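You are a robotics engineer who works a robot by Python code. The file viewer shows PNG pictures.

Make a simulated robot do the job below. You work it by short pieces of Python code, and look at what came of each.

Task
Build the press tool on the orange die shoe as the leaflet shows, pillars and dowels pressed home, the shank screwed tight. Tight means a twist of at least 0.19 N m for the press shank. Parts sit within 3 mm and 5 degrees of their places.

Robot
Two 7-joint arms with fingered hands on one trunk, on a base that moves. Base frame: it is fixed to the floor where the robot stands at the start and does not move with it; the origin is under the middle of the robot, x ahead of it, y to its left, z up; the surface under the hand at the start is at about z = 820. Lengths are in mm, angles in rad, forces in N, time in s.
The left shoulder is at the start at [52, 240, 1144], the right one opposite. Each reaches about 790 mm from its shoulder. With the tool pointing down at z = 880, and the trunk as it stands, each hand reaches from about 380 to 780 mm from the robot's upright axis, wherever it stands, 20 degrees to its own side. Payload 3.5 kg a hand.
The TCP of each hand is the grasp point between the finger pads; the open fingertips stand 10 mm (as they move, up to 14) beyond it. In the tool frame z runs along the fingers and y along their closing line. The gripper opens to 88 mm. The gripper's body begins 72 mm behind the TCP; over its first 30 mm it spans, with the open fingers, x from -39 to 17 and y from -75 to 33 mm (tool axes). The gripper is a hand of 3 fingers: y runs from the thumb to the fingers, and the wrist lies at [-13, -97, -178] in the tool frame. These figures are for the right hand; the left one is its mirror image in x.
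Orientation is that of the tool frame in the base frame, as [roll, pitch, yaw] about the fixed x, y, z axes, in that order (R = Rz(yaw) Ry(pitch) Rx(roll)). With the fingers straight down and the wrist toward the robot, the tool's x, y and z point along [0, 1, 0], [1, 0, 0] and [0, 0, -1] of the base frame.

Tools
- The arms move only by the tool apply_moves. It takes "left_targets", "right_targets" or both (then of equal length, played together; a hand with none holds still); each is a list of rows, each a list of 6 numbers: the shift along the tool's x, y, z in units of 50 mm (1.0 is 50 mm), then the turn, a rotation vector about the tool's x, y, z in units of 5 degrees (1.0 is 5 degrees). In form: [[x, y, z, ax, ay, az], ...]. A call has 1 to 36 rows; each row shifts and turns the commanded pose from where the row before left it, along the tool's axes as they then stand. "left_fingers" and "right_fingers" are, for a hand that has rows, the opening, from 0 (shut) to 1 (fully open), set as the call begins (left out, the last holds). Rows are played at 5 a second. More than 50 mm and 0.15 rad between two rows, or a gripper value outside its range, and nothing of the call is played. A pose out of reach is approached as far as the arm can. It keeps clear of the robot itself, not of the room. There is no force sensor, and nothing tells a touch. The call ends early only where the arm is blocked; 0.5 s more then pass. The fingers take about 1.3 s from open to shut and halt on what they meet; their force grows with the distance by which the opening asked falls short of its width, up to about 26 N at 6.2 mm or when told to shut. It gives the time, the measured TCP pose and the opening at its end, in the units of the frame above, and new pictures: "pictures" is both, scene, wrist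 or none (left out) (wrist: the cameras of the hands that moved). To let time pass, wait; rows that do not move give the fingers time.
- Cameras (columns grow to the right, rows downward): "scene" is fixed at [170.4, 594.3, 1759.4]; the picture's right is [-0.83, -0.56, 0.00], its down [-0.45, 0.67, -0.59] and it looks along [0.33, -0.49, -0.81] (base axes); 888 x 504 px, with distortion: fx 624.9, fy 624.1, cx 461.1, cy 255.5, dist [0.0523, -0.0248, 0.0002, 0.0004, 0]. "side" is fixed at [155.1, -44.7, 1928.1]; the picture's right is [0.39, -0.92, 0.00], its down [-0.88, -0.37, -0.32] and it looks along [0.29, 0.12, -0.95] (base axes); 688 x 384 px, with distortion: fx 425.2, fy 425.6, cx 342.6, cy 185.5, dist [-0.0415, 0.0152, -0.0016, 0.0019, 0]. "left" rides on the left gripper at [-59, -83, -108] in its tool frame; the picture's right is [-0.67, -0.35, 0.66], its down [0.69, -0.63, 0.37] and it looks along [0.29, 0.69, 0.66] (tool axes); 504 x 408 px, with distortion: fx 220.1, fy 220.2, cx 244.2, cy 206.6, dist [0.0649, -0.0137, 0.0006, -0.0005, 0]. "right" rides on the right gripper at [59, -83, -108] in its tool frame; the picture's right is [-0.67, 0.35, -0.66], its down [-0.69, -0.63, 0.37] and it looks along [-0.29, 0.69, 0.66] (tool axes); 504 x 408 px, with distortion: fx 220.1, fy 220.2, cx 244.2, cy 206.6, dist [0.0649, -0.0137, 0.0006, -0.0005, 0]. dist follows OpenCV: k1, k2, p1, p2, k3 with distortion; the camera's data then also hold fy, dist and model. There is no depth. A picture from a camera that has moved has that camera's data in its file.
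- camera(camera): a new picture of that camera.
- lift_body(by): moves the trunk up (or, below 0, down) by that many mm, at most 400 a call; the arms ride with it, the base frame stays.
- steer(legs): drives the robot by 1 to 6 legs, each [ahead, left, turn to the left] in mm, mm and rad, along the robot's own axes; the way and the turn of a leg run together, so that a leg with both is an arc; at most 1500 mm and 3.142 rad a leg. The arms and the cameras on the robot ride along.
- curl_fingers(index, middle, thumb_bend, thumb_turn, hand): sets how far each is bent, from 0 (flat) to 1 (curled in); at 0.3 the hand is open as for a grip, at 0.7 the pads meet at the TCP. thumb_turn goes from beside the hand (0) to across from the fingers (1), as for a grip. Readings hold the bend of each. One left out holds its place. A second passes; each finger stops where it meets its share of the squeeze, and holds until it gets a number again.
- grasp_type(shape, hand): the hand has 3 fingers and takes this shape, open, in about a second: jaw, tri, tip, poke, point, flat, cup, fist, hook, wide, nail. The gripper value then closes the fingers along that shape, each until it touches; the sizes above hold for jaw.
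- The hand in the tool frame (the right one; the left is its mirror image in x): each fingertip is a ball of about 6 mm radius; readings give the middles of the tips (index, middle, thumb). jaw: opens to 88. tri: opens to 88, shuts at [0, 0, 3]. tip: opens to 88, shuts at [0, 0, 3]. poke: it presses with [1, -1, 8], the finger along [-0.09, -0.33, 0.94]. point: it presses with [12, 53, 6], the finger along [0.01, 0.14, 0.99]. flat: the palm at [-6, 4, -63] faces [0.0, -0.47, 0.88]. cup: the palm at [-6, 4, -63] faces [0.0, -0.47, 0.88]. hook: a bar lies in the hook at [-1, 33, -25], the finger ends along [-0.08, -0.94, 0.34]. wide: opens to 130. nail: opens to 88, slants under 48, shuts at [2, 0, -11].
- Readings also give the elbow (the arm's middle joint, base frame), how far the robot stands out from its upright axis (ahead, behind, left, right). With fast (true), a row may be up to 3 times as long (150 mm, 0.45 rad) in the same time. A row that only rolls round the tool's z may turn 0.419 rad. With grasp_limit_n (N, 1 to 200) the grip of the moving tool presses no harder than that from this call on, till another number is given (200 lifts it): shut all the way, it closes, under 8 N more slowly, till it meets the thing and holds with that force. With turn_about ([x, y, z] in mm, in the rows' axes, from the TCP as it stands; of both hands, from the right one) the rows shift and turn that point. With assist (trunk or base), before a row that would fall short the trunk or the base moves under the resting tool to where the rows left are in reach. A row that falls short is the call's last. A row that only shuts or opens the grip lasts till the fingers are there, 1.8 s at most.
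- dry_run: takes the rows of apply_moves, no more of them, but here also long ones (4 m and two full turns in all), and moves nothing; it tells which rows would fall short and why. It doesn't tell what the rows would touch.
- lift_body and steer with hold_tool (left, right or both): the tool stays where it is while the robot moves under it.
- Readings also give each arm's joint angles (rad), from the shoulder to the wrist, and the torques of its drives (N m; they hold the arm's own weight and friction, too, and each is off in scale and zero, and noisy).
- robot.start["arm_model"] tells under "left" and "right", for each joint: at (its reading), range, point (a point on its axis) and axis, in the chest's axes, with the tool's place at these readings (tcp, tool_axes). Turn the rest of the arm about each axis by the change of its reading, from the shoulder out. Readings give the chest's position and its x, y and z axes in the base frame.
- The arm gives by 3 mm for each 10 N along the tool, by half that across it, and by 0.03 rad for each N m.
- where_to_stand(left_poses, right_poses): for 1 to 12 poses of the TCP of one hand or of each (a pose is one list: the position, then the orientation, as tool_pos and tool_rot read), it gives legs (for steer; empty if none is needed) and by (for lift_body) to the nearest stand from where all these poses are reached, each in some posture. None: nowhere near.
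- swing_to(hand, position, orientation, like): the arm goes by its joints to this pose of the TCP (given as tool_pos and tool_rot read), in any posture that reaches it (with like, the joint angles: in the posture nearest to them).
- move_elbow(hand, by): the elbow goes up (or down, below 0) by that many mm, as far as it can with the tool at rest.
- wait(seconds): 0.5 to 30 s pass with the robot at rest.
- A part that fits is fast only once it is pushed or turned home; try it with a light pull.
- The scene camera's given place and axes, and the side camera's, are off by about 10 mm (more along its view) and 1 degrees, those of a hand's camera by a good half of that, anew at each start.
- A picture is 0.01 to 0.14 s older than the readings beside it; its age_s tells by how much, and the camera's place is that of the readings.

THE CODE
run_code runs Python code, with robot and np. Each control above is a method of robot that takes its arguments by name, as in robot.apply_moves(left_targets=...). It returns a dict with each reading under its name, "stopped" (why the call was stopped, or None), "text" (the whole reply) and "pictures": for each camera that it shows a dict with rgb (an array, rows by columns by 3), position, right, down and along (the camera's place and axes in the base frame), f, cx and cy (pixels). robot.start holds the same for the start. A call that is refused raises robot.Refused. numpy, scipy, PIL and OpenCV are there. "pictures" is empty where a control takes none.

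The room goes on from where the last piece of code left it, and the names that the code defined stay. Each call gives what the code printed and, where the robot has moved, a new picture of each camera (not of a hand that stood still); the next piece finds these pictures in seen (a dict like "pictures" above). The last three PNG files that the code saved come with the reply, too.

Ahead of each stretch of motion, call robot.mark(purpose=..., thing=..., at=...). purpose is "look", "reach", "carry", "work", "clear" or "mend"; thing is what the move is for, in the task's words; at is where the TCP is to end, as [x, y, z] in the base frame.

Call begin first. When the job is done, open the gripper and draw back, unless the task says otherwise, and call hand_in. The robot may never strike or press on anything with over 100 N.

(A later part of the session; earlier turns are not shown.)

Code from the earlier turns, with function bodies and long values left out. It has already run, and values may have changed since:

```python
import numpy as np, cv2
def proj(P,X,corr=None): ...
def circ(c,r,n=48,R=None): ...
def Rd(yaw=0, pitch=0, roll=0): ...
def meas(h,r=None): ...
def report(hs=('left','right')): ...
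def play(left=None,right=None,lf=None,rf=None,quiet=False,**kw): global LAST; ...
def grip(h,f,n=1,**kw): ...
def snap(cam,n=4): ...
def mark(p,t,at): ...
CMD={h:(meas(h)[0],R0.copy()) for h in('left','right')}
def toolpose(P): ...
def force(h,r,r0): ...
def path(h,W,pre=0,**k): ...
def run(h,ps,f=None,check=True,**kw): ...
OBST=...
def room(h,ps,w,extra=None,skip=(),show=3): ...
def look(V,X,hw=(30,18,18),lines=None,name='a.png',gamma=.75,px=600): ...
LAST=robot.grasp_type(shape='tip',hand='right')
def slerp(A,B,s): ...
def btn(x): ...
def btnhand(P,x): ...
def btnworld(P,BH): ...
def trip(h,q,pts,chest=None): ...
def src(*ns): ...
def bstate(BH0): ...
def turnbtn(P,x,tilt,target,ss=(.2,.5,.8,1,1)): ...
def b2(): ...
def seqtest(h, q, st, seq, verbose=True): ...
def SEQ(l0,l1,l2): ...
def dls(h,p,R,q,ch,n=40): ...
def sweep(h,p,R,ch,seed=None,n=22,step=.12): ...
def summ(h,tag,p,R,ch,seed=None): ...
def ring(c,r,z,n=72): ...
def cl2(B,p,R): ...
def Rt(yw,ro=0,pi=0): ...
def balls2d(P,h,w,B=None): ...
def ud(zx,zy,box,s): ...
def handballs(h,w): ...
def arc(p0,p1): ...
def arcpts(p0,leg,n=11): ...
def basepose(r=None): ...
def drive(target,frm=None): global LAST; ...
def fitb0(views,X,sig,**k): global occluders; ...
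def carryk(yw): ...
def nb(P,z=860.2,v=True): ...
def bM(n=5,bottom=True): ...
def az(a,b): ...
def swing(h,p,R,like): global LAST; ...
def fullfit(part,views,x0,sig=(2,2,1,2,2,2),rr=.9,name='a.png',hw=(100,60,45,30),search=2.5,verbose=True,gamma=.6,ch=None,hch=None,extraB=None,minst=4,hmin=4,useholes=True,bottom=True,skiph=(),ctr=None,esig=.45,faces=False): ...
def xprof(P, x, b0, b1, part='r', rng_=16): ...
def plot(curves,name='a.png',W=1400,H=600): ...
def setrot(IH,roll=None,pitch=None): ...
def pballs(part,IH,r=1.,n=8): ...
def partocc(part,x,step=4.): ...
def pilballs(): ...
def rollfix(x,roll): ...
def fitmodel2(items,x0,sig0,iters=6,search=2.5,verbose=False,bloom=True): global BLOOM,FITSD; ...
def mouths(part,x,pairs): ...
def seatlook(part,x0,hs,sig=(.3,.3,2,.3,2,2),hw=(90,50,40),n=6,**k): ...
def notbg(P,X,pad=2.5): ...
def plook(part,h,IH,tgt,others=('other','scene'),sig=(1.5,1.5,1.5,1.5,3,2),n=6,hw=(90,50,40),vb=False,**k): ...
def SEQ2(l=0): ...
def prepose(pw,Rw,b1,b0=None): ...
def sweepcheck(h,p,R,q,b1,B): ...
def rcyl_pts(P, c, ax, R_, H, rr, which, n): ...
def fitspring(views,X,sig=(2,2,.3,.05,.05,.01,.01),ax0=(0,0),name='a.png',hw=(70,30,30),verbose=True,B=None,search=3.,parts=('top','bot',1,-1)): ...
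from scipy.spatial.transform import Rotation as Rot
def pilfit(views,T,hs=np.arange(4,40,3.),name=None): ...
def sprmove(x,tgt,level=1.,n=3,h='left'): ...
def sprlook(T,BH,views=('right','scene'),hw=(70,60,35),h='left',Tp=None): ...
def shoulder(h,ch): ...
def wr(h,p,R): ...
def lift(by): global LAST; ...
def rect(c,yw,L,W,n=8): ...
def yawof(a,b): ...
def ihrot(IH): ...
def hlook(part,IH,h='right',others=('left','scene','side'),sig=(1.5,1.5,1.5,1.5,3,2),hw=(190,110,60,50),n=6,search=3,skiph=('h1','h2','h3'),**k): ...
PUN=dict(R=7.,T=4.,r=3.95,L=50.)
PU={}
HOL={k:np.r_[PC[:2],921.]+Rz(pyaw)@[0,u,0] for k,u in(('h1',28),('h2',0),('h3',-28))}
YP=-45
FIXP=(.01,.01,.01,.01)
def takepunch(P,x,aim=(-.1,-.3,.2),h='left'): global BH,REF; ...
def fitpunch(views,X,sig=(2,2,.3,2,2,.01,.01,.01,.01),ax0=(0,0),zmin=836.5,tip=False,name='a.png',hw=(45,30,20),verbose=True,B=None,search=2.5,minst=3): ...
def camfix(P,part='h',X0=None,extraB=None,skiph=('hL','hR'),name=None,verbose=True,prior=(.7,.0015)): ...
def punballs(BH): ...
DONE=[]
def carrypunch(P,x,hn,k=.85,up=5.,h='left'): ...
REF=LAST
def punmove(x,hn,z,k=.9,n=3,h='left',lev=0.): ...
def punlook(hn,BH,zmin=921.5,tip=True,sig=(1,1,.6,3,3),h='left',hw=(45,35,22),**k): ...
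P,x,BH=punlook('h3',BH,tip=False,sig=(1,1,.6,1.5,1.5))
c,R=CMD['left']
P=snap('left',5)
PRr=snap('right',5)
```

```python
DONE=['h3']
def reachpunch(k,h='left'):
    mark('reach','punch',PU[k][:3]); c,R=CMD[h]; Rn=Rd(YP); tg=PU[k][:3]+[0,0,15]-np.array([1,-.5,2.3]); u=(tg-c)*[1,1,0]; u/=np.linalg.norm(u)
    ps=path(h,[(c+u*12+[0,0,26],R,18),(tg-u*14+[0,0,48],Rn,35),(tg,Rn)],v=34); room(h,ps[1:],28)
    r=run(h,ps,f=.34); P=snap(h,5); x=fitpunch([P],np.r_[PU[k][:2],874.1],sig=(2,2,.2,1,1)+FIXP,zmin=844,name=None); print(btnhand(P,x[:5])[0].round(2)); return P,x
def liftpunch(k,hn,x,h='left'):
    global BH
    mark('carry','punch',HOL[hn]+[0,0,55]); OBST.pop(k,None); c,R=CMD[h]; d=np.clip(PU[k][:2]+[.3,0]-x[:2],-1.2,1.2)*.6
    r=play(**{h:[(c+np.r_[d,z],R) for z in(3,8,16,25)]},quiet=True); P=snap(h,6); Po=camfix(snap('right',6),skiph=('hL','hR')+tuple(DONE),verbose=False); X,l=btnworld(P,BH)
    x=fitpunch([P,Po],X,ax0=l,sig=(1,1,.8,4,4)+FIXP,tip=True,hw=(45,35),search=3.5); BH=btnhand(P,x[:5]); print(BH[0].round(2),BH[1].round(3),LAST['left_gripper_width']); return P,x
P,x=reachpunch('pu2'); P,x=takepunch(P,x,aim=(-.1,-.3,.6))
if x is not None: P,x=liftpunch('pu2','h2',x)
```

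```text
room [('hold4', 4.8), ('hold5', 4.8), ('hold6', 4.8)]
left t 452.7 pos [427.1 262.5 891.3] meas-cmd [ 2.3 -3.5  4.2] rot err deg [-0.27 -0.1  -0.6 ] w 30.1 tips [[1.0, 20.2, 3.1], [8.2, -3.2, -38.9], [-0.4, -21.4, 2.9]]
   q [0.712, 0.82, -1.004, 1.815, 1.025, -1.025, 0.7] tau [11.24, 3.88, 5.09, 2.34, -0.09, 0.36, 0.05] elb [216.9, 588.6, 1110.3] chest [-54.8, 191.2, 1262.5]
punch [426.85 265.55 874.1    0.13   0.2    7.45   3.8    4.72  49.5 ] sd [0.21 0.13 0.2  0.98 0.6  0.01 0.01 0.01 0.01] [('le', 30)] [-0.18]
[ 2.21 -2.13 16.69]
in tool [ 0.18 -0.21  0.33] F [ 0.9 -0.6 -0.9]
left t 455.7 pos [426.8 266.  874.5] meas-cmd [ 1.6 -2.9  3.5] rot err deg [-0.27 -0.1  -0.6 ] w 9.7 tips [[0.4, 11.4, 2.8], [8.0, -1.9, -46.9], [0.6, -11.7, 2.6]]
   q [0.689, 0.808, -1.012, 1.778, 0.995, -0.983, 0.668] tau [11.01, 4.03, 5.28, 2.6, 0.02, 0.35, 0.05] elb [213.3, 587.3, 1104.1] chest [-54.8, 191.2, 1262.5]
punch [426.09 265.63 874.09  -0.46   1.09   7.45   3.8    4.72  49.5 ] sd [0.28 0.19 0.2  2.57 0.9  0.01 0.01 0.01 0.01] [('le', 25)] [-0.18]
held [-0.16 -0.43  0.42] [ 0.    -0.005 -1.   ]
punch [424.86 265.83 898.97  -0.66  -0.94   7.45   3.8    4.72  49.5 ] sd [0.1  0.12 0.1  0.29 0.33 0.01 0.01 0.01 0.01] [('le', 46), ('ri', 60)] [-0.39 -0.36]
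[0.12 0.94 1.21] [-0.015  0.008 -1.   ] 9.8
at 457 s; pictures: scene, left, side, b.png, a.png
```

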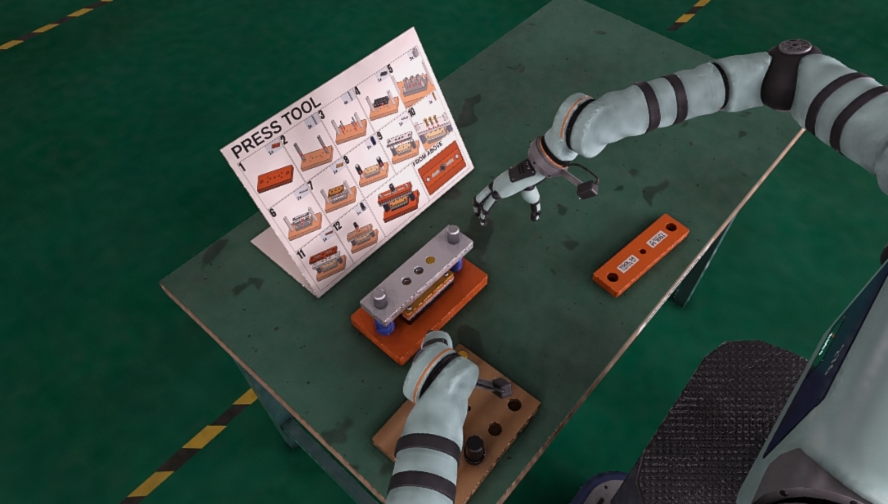

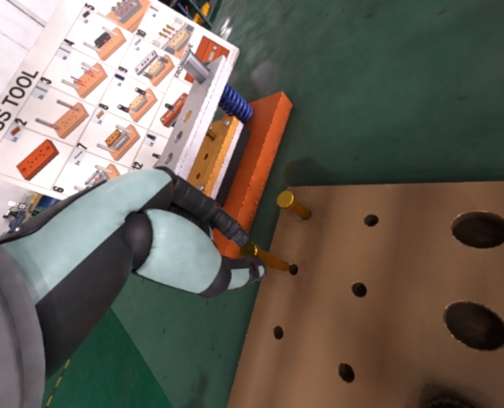

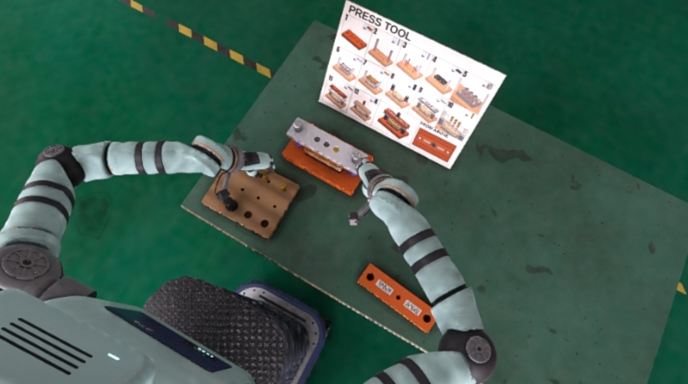

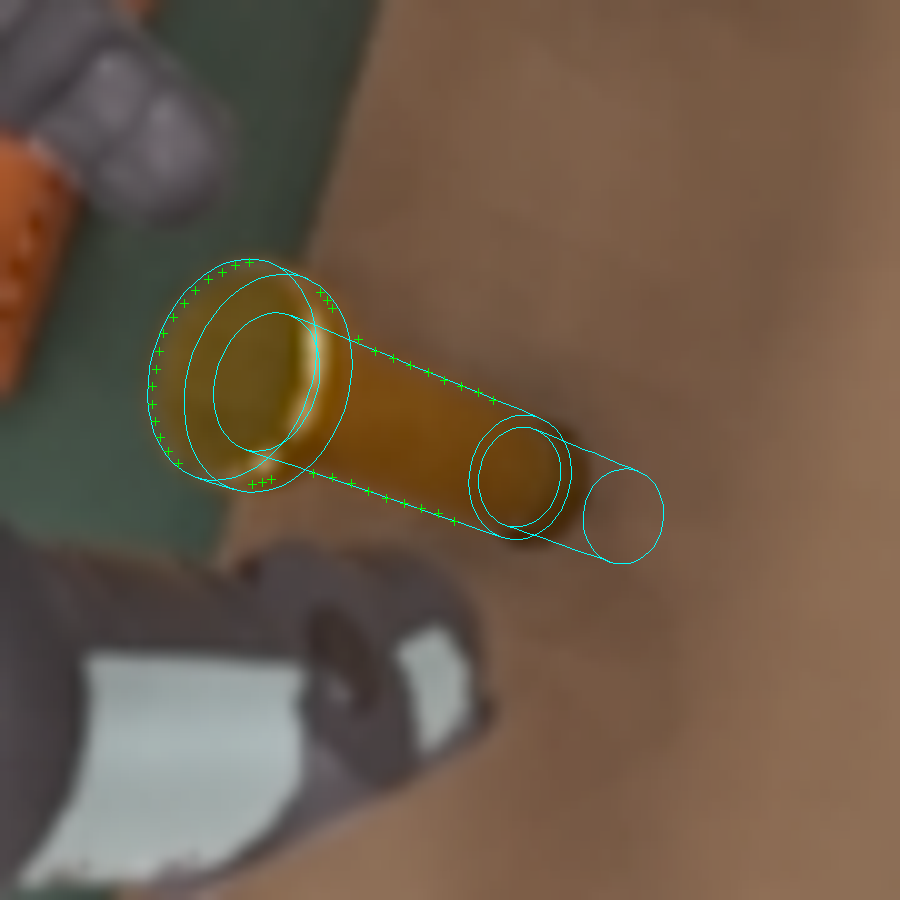

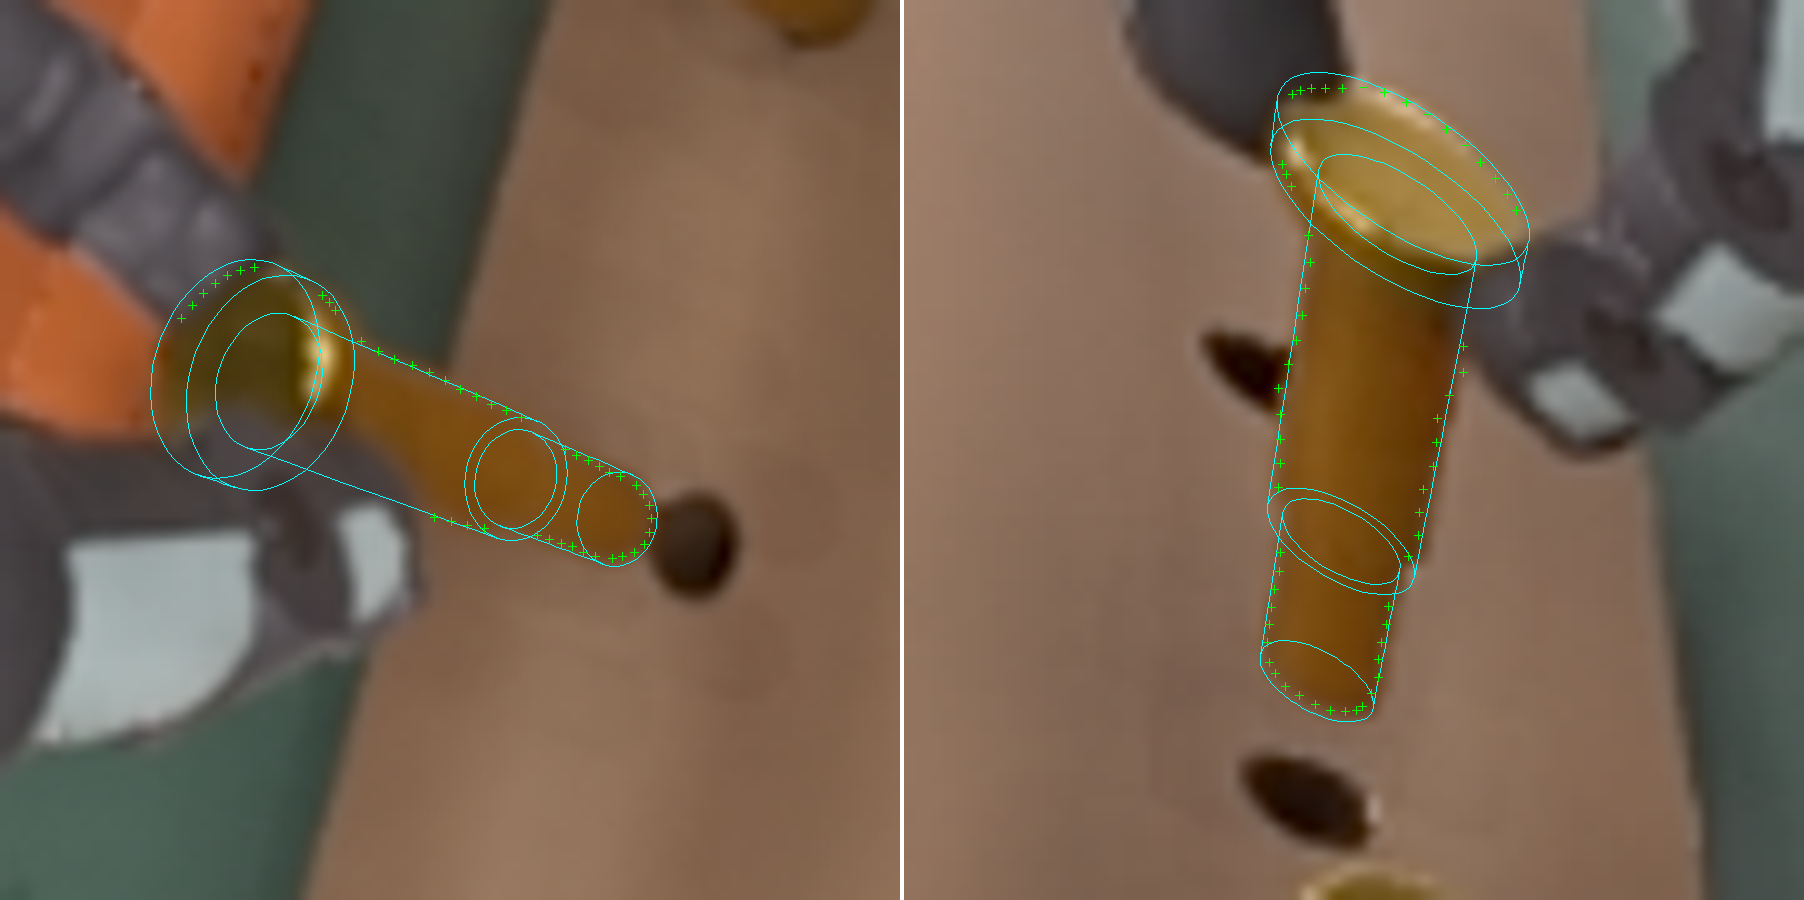

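```python
def carrypunch(P,x,hn,k=.85,up=5.,h='left',bias=(-1.8,-2.5,4.8)):
    c,R=CMD[h]; cs,ax=btn(x[:5]); dR=Rot.from_rotvec(k*np.cross(ax,[0,0,1.])).as_matrix(); t,Q=toolpose(P); Rn=dR@R
    tg=HOL[hn]+[0,0,up]+dR@(t-(cs-ax*PUN['L']))-np.array(bias); u=(tg-c)*[1,1,0]; u/=np.linalg.norm(u)
    ps=path(h,[(np.r_[(c+u*20)[:2],tg[2]+14],slerp(R,Rn,.5),50),(tg-u*20+[0,0,20],Rn,20),(tg,Rn)],v=34)
    if room(h,ps,11,extra=punballs(btnhand(P,x[:5])))+bias[2]>2.5: return run(h,ps)
r=carrypunch(P,x,'h2'); REF=LAST
if r:
    P,x,BH=punlook('h2',BH,name=None); cs,ax=btn(x[:5]); off=cs-ax*PUN['L']-HOL['h2']
    r=punmove(x,'h2',-.5,k=.85); P,x,BH=punlook('h2',BH,zmin=920)
```

```text
room [('hold4', -0.6), ('hold5', -0.6), ('hold6', -0.6)]
left t 459.4 pos [554.4 146.3 976.6] meas-cmd [ 1.6 -4.   4.7] rot err deg [-0.01 -0.22 -0.48] w 9.6 tips [[0.4, 11.4, 2.8], [6.5, -2.4, -48.3], [-0.8, -10.4, 2.4]]
   q [1.15, 0.44, -0.984, 1.169, 1.328, -1.103, 0.487] tau [15.39, 3.03, 4.94, 2.31, 0.05, 0.49, 0.07] elb [301.1, 444.3, 1165.8] chest [-54.8, 189.2, 1264.6]
d [-0.7  0.   0.4] [-0.5  0.6 -0.2] point [ 2.08 -1.99  5.79] shoulder [ 1.91 -2.05 20.79] rigid [ 3.33 -1.5   4.62] head [ 1.51 -2.21 55.28] lean [-1.2 -0.4] F [0. 0. 0.]
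d [-0.5  0.   0.3] [-0.7  0.6 -0.1] point [-2.63  2.97 -0.39] shoulder [-2.54  2.62 14.61] rigid [-1.88  1.8  -0.78] head [-2.35  1.82 49.1 ] lean [ 0.6 -2.3] F [ 0.5 -0.8 -0.5]
at 461 s; pictures: scene, left, side, a.png
```

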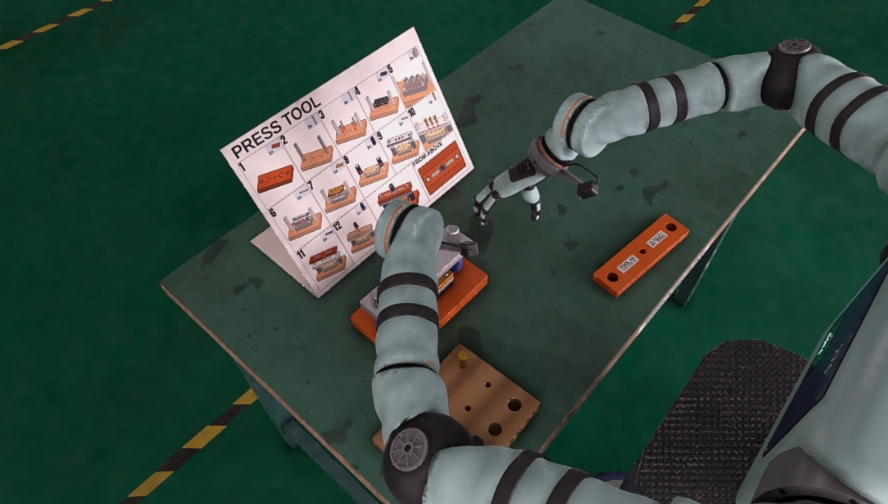

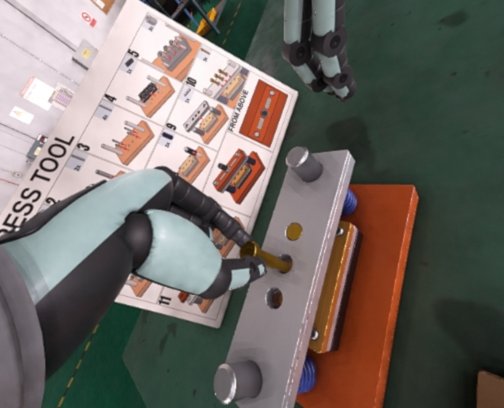

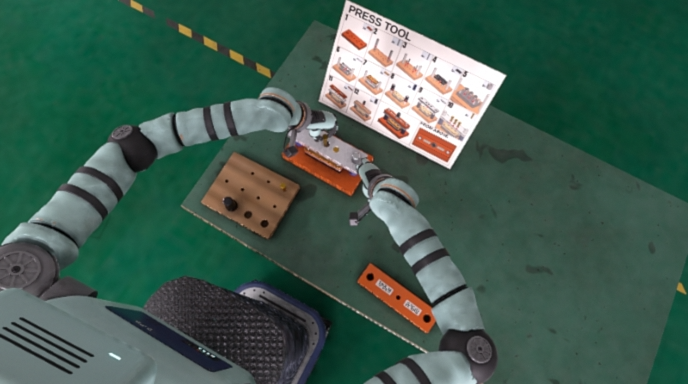

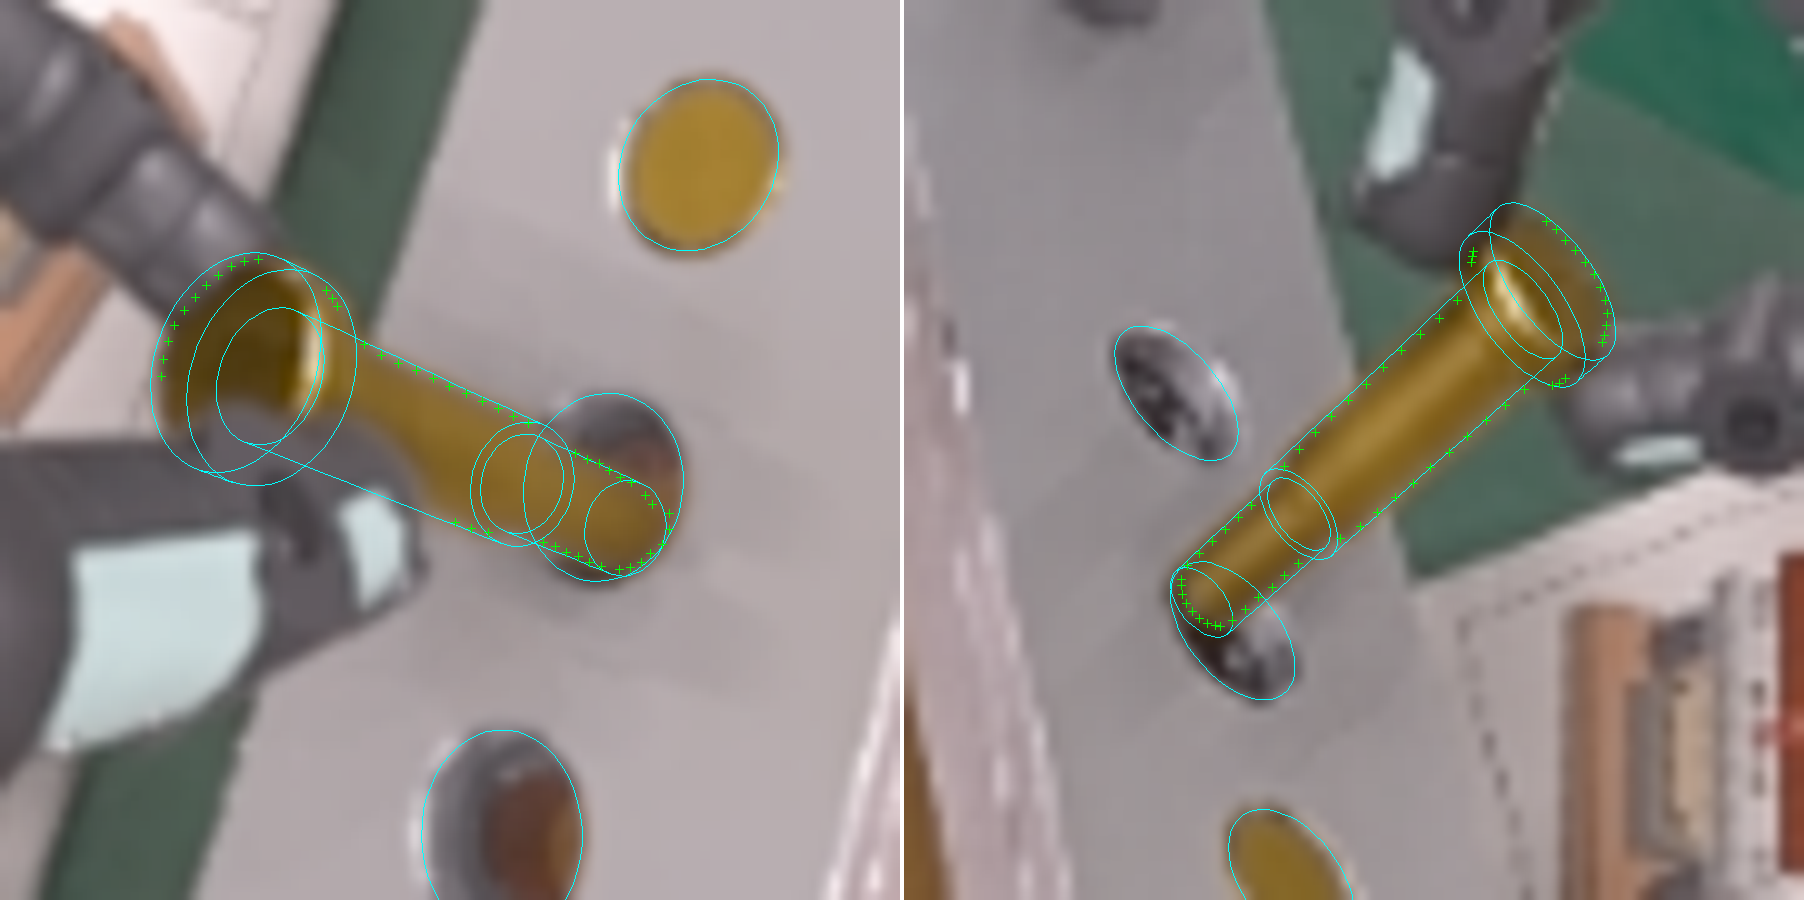

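```python
report(('left',)); r=punmove(x,'h2',-1.,k=.72,n=2); P,x,BH=punlook('h2',BH,zmin=920); report(('left',))
```

```text
left t 461.0 pos [548.8 149.4 970.1] meas-cmd [-2.2 -2.6  4.5] rot err deg [-0.13 -0.34 -0.48] w 11.3 tips [[0.2, 11.3, 3.5], [6.5, -2.4, -48.3], [0.0, -10.7, 2.3]]
   q [1.129, 0.452, -0.988, 1.194, 1.311, -1.093, 0.494] tau [15.22, 3.25, 5.39, 2.04, 0.11, 0.41, 0.02] elb [302.7, 450.7, 1159.9] chest [-54.9, 189.1, 1264.6]
d [-0.  -0.   0.1] [-0.6  0.6 -0.2] point [-1.98 -0.68 -0.06] shoulder [-1.73 -1.02 14.94] rigid [-1.69 -0.56  0.03] head [-1.15 -1.8  49.42] lean [ 1.7 -2.3] F [ 0.1 -0.7 -0.5]
left t 461.7 pos [551.2 145.9 970.8] meas-cmd [-1.7 -3.9  5.8] rot err deg [-0.09 -0.3  -0.65] w 11.3 tips [[0.2, 11.3, 3.5], [6.5, -2.4, -48.3], [0.0, -10.7, 2.3]]
   q [1.134, 0.442, -0.99, 1.182, 1.309, -1.093, 0.494] tau [15.2, 3.49, 5.33, 2.22, 0.0, 0.43, 0.06] elb [301.9, 444.1, 1159.6] chest [-54.8, 189.0, 1264.6]
at 462 s; pictures: scene, left, side, a.png
```

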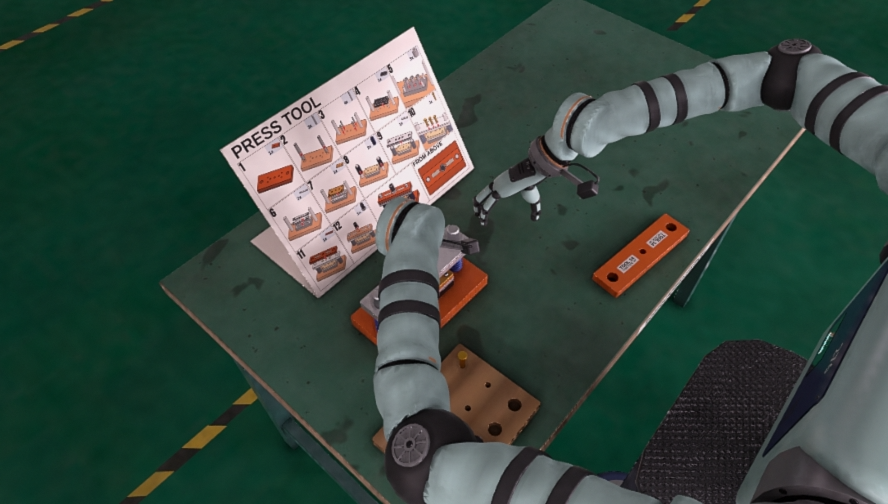

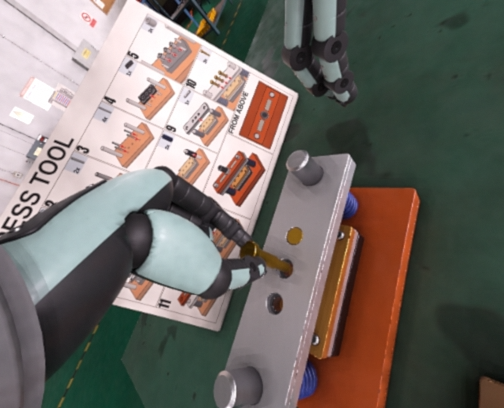

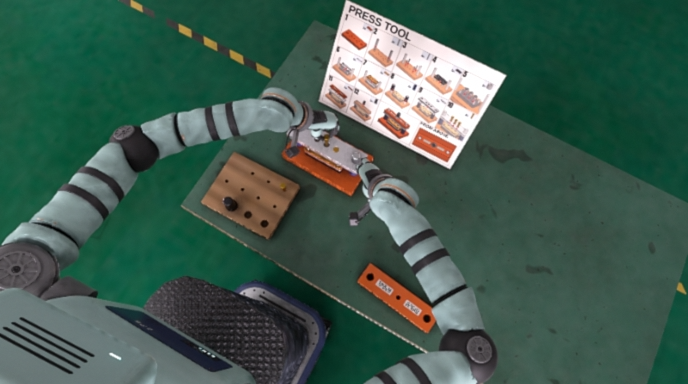

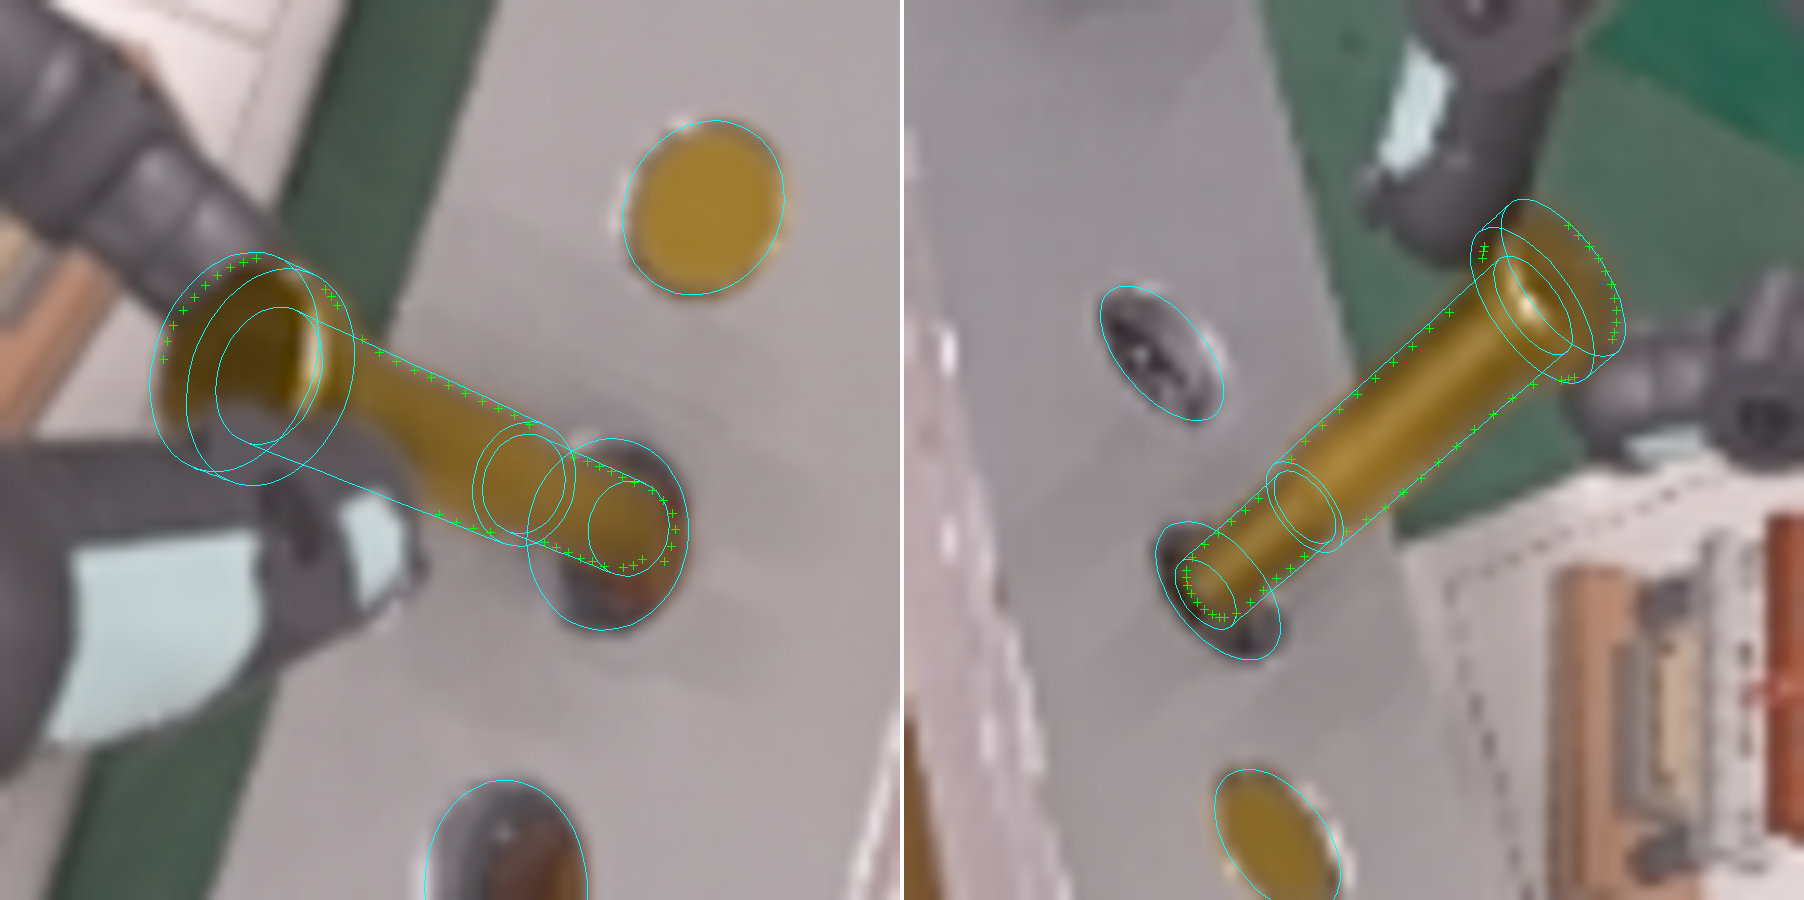

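```python
def poff(x,hn,depth=None): cs,ax=btn(x[:5]); return cs-ax*(PUN['L'] if depth is None else depth)-HOL[hn]
r=punmove(x,'h2',-2.5,k=.7,n=2); P,x,BH=punlook('h2',BH,zmin=919,tip=False,sig=(.7,.7,.4,1.2,1.2))
if np.hypot(*poff(x,'h2')[:2])<1.05:
    r=punmove(x,'h2',-7.5,k=.5,n=2); P,x,BH=punlook('h2',BH,tip=False,sig=(.7,.7,.6,1.5,1.5))
```

```text
d [-0.3  0.3  0.9] [-0.6  0.6 -0.2] point [-0.58  0.47 -3.15] shoulder [-0.29  0.15 11.84] rigid [-0.58  0.47 -2.71] head [ 0.38 -0.59 46.33] lean [ 1.9 -2.2] F [ 0.5 -0.9 -0.4]
d [-0.6 -0.2  0.5] [-0.5  0.6 -0.2] point [-0.57  0.29 -8.59] shoulder [-0.36 -0.09  6.41] rigid [-0.68  0.32 -8.83] head [ 0.14 -0.97 40.89] lean [ 1.4 -2.6] F [ 0.3 -0.7 -0.8]
at 463 s; pictures: scene, left, side, a.png
```

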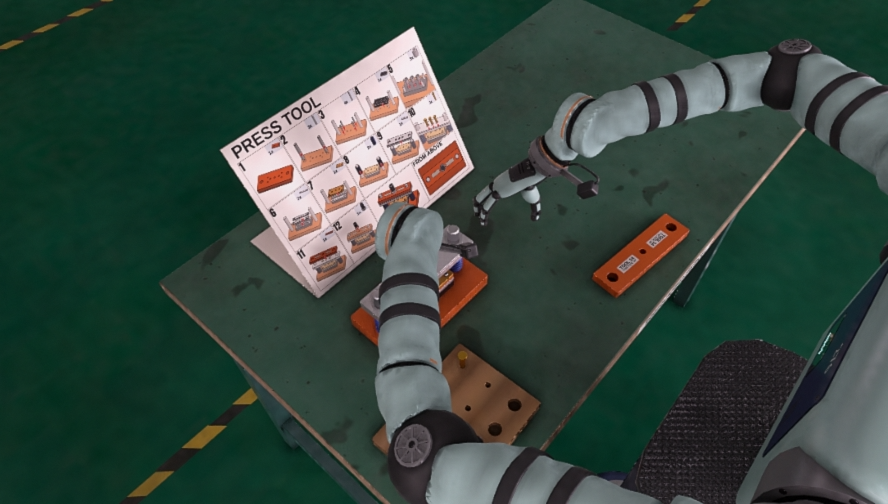

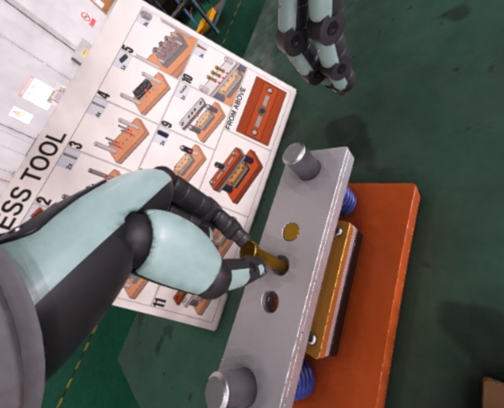

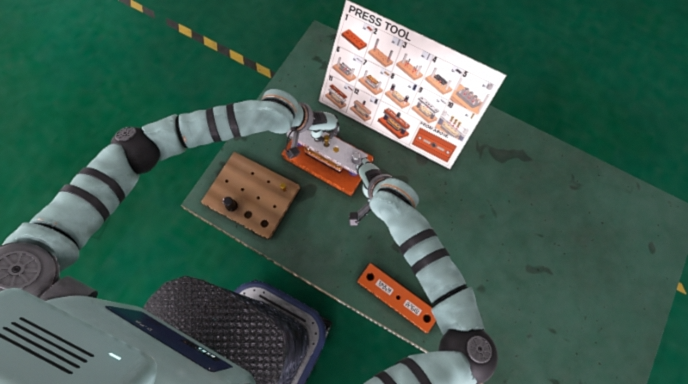

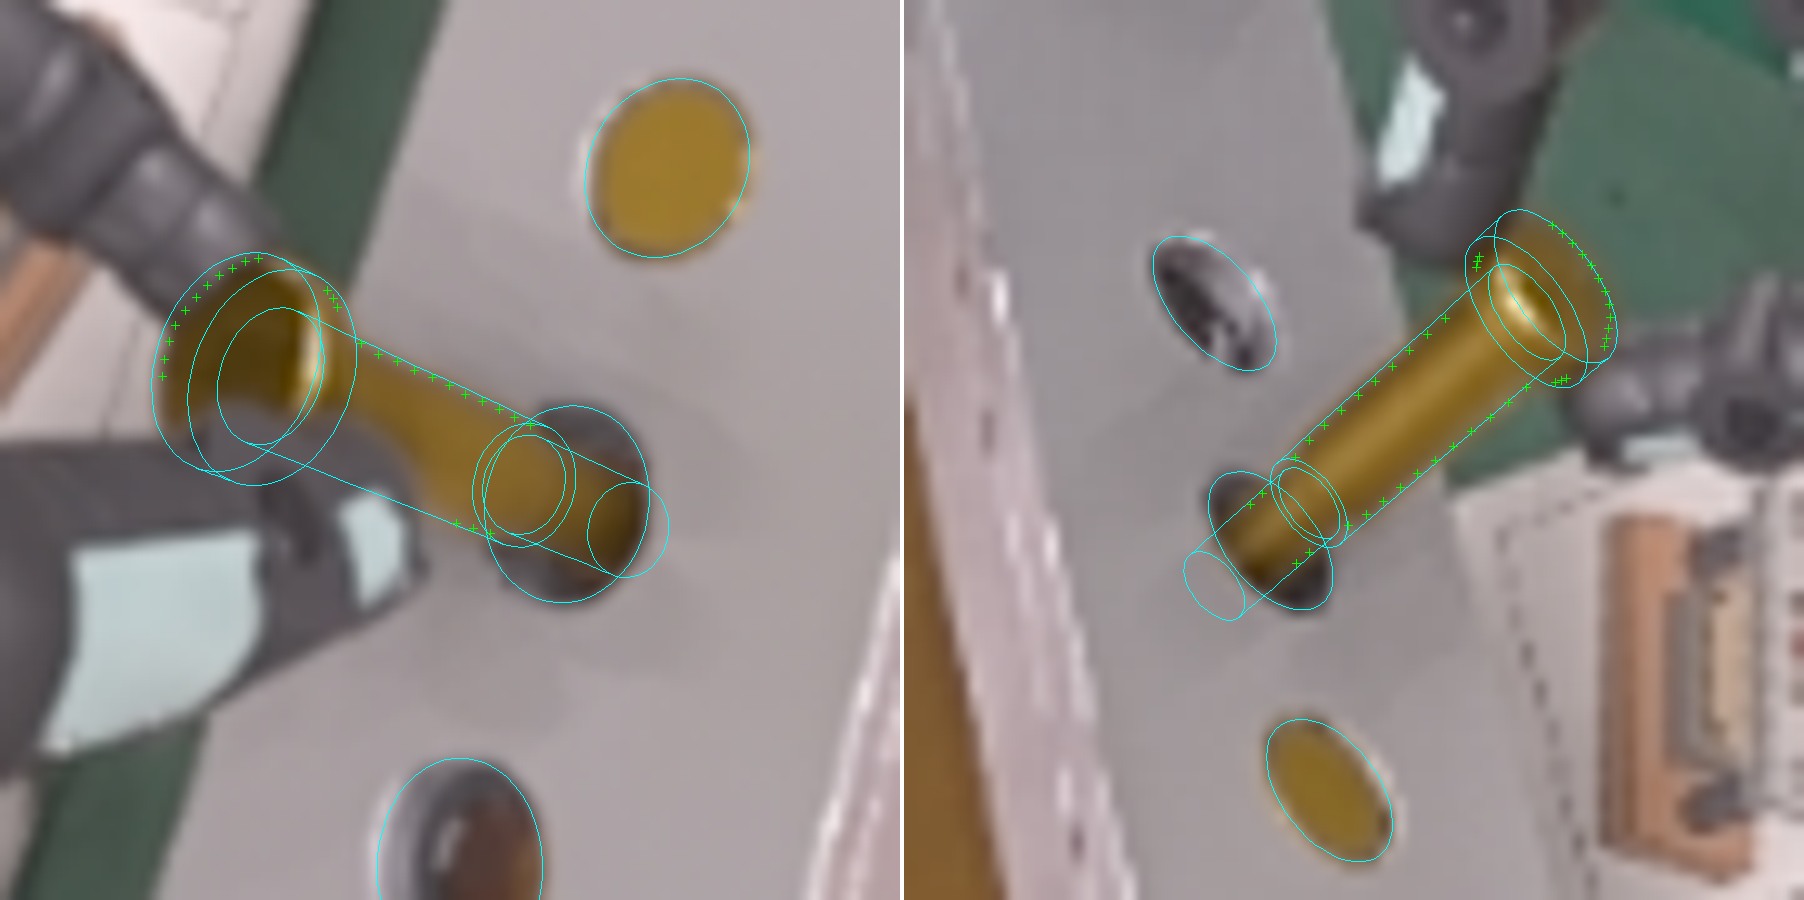

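```python
o=poff(x,'h2',PUN['step']); c,R=CMD['left']; d=np.r_[-.7*o[:2]+[0,.15],0]
r=play(left=[(c+d-[0,0,z],R) for z in(3,7,10.5,13.5)],quiet=True); P,x,BH=punlook('h2',BH,tip=False,sig=(.7,.7,.8,2,2))
```

```text
d [-0.1 -0.1  0.6] [-0.5  0.5 -0.2] point [ -0.53   0.29 -22.28] shoulder [-0.19  0.03 -7.29] rigid [ -0.46   0.53 -22.15] head [ 0.57 -0.57 27.2 ] lean [ 2.2 -1.7] F [ 0.2 -0.3 -0.2]
at 464 s; pictures: scene, left, side, a.png
```

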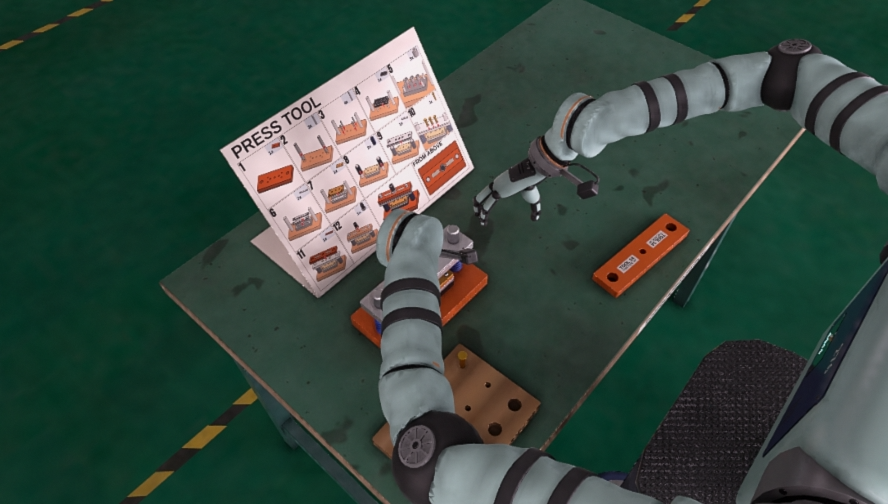

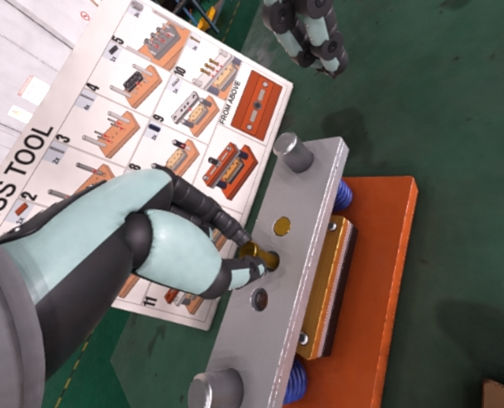

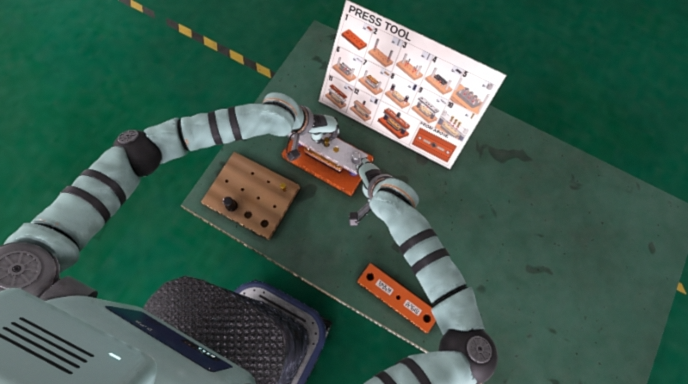

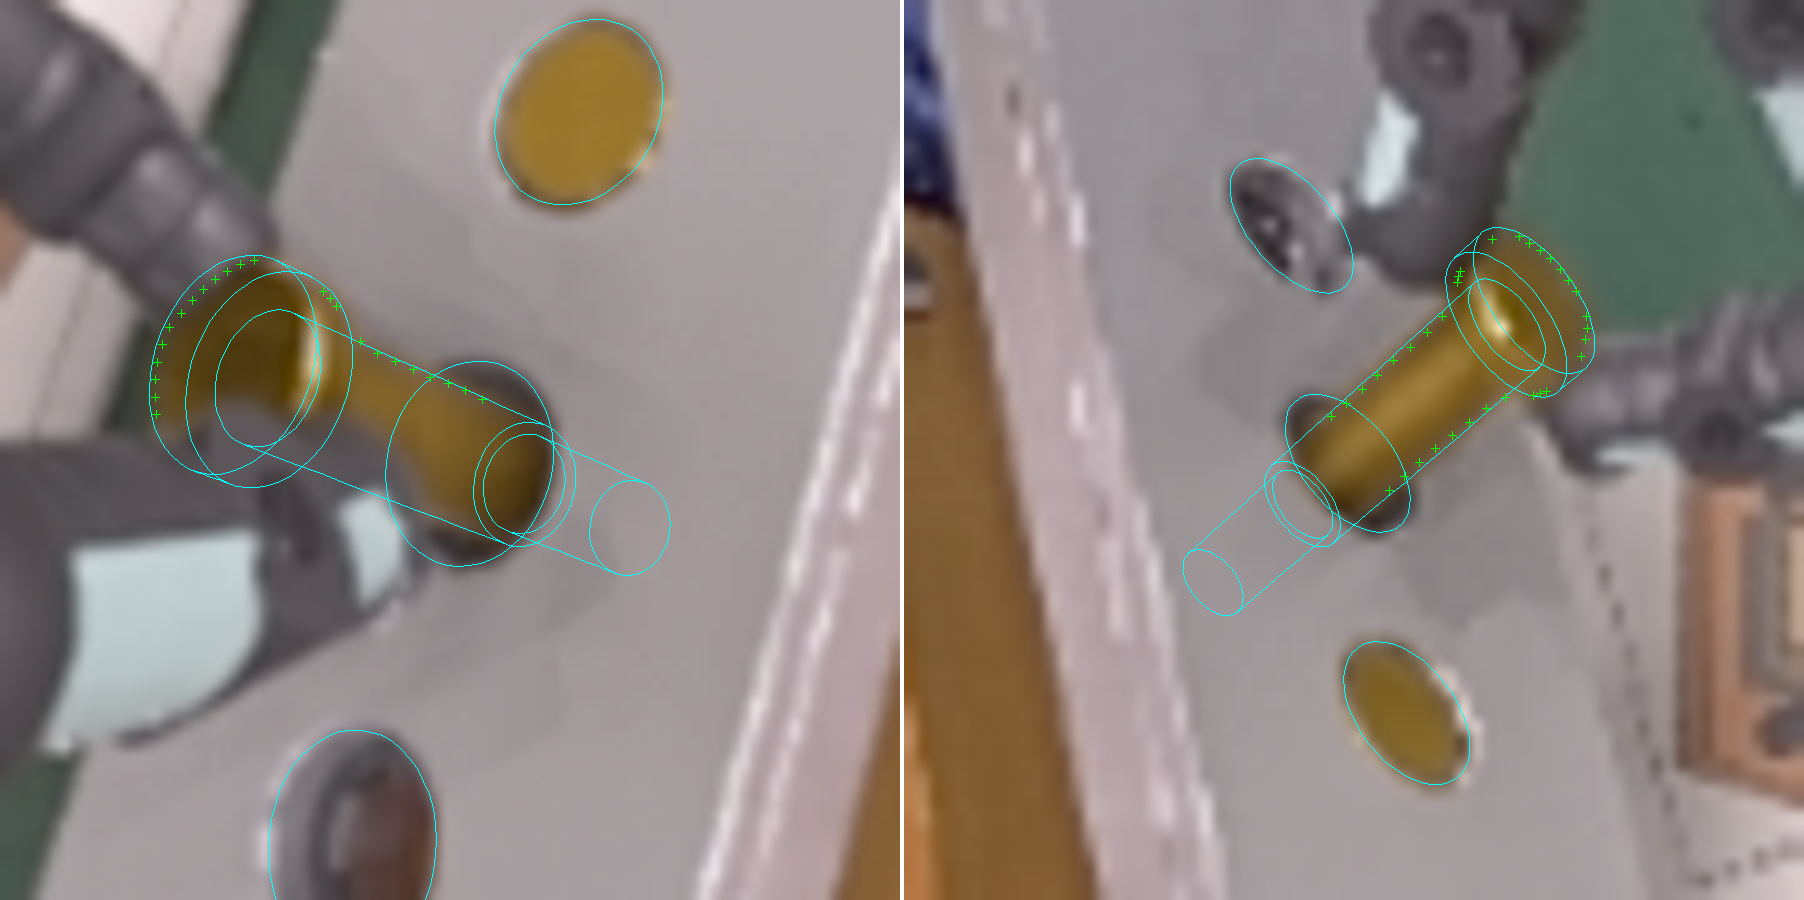

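```python
def droppunch(x,hn,h='left'):
    c,R=CMD[h]; dz=toolpose(P)[0][2]-932.3; o=(x[:3]-HOL[hn])[:2]*.6
    r=play(**{h:[(c-np.r_[o,dz*s],R) for s in(.2,.55,.83,1)]},quiet=True); F=force(h,LAST,REF); print(meas(h)[0],F)
    if F[2]>3: return
    mark('clear','punch',meas(h)[0]); r=grip(h,.3,1); DONE.append(hn)
    V=[camfix(snap(a,5),skiph=('hL','hR')+tuple(DONE),verbose=False) for a in('left','right')]
    look(V,HOL[hn],hw=(45,35),px=900,lines=lambda V:[proj(V,circ(H_,7.6)) for H_ in HOL.values()],gamma=.7)
droppunch(x,'h2')
```

```text
[551.5 147.9 932.2] [ 0.8 -0.8 -0.3]
left t 467.0 pos [551.5 148.  932.4] meas-cmd [-3.  -2.6  3.7] rot err deg [-0.13 -0.34 -0.48] w 25.6 tips [[0.6, 19.8, 3.0], [7.4, -3.8, -39.9], [0.0, -19.3, 1.7]]
   q [1.089, 0.398, -1.002, 1.103, 1.264, -1.007, 0.422] tau [15.15, 2.8, 4.93, 2.32, 0.1, 0.42, 0.03] elb [295.2, 437.8, 1143.8] chest [-55.0, 189.1, 1264.6]
at 467 s; pictures: scene, left, side, a.png
```

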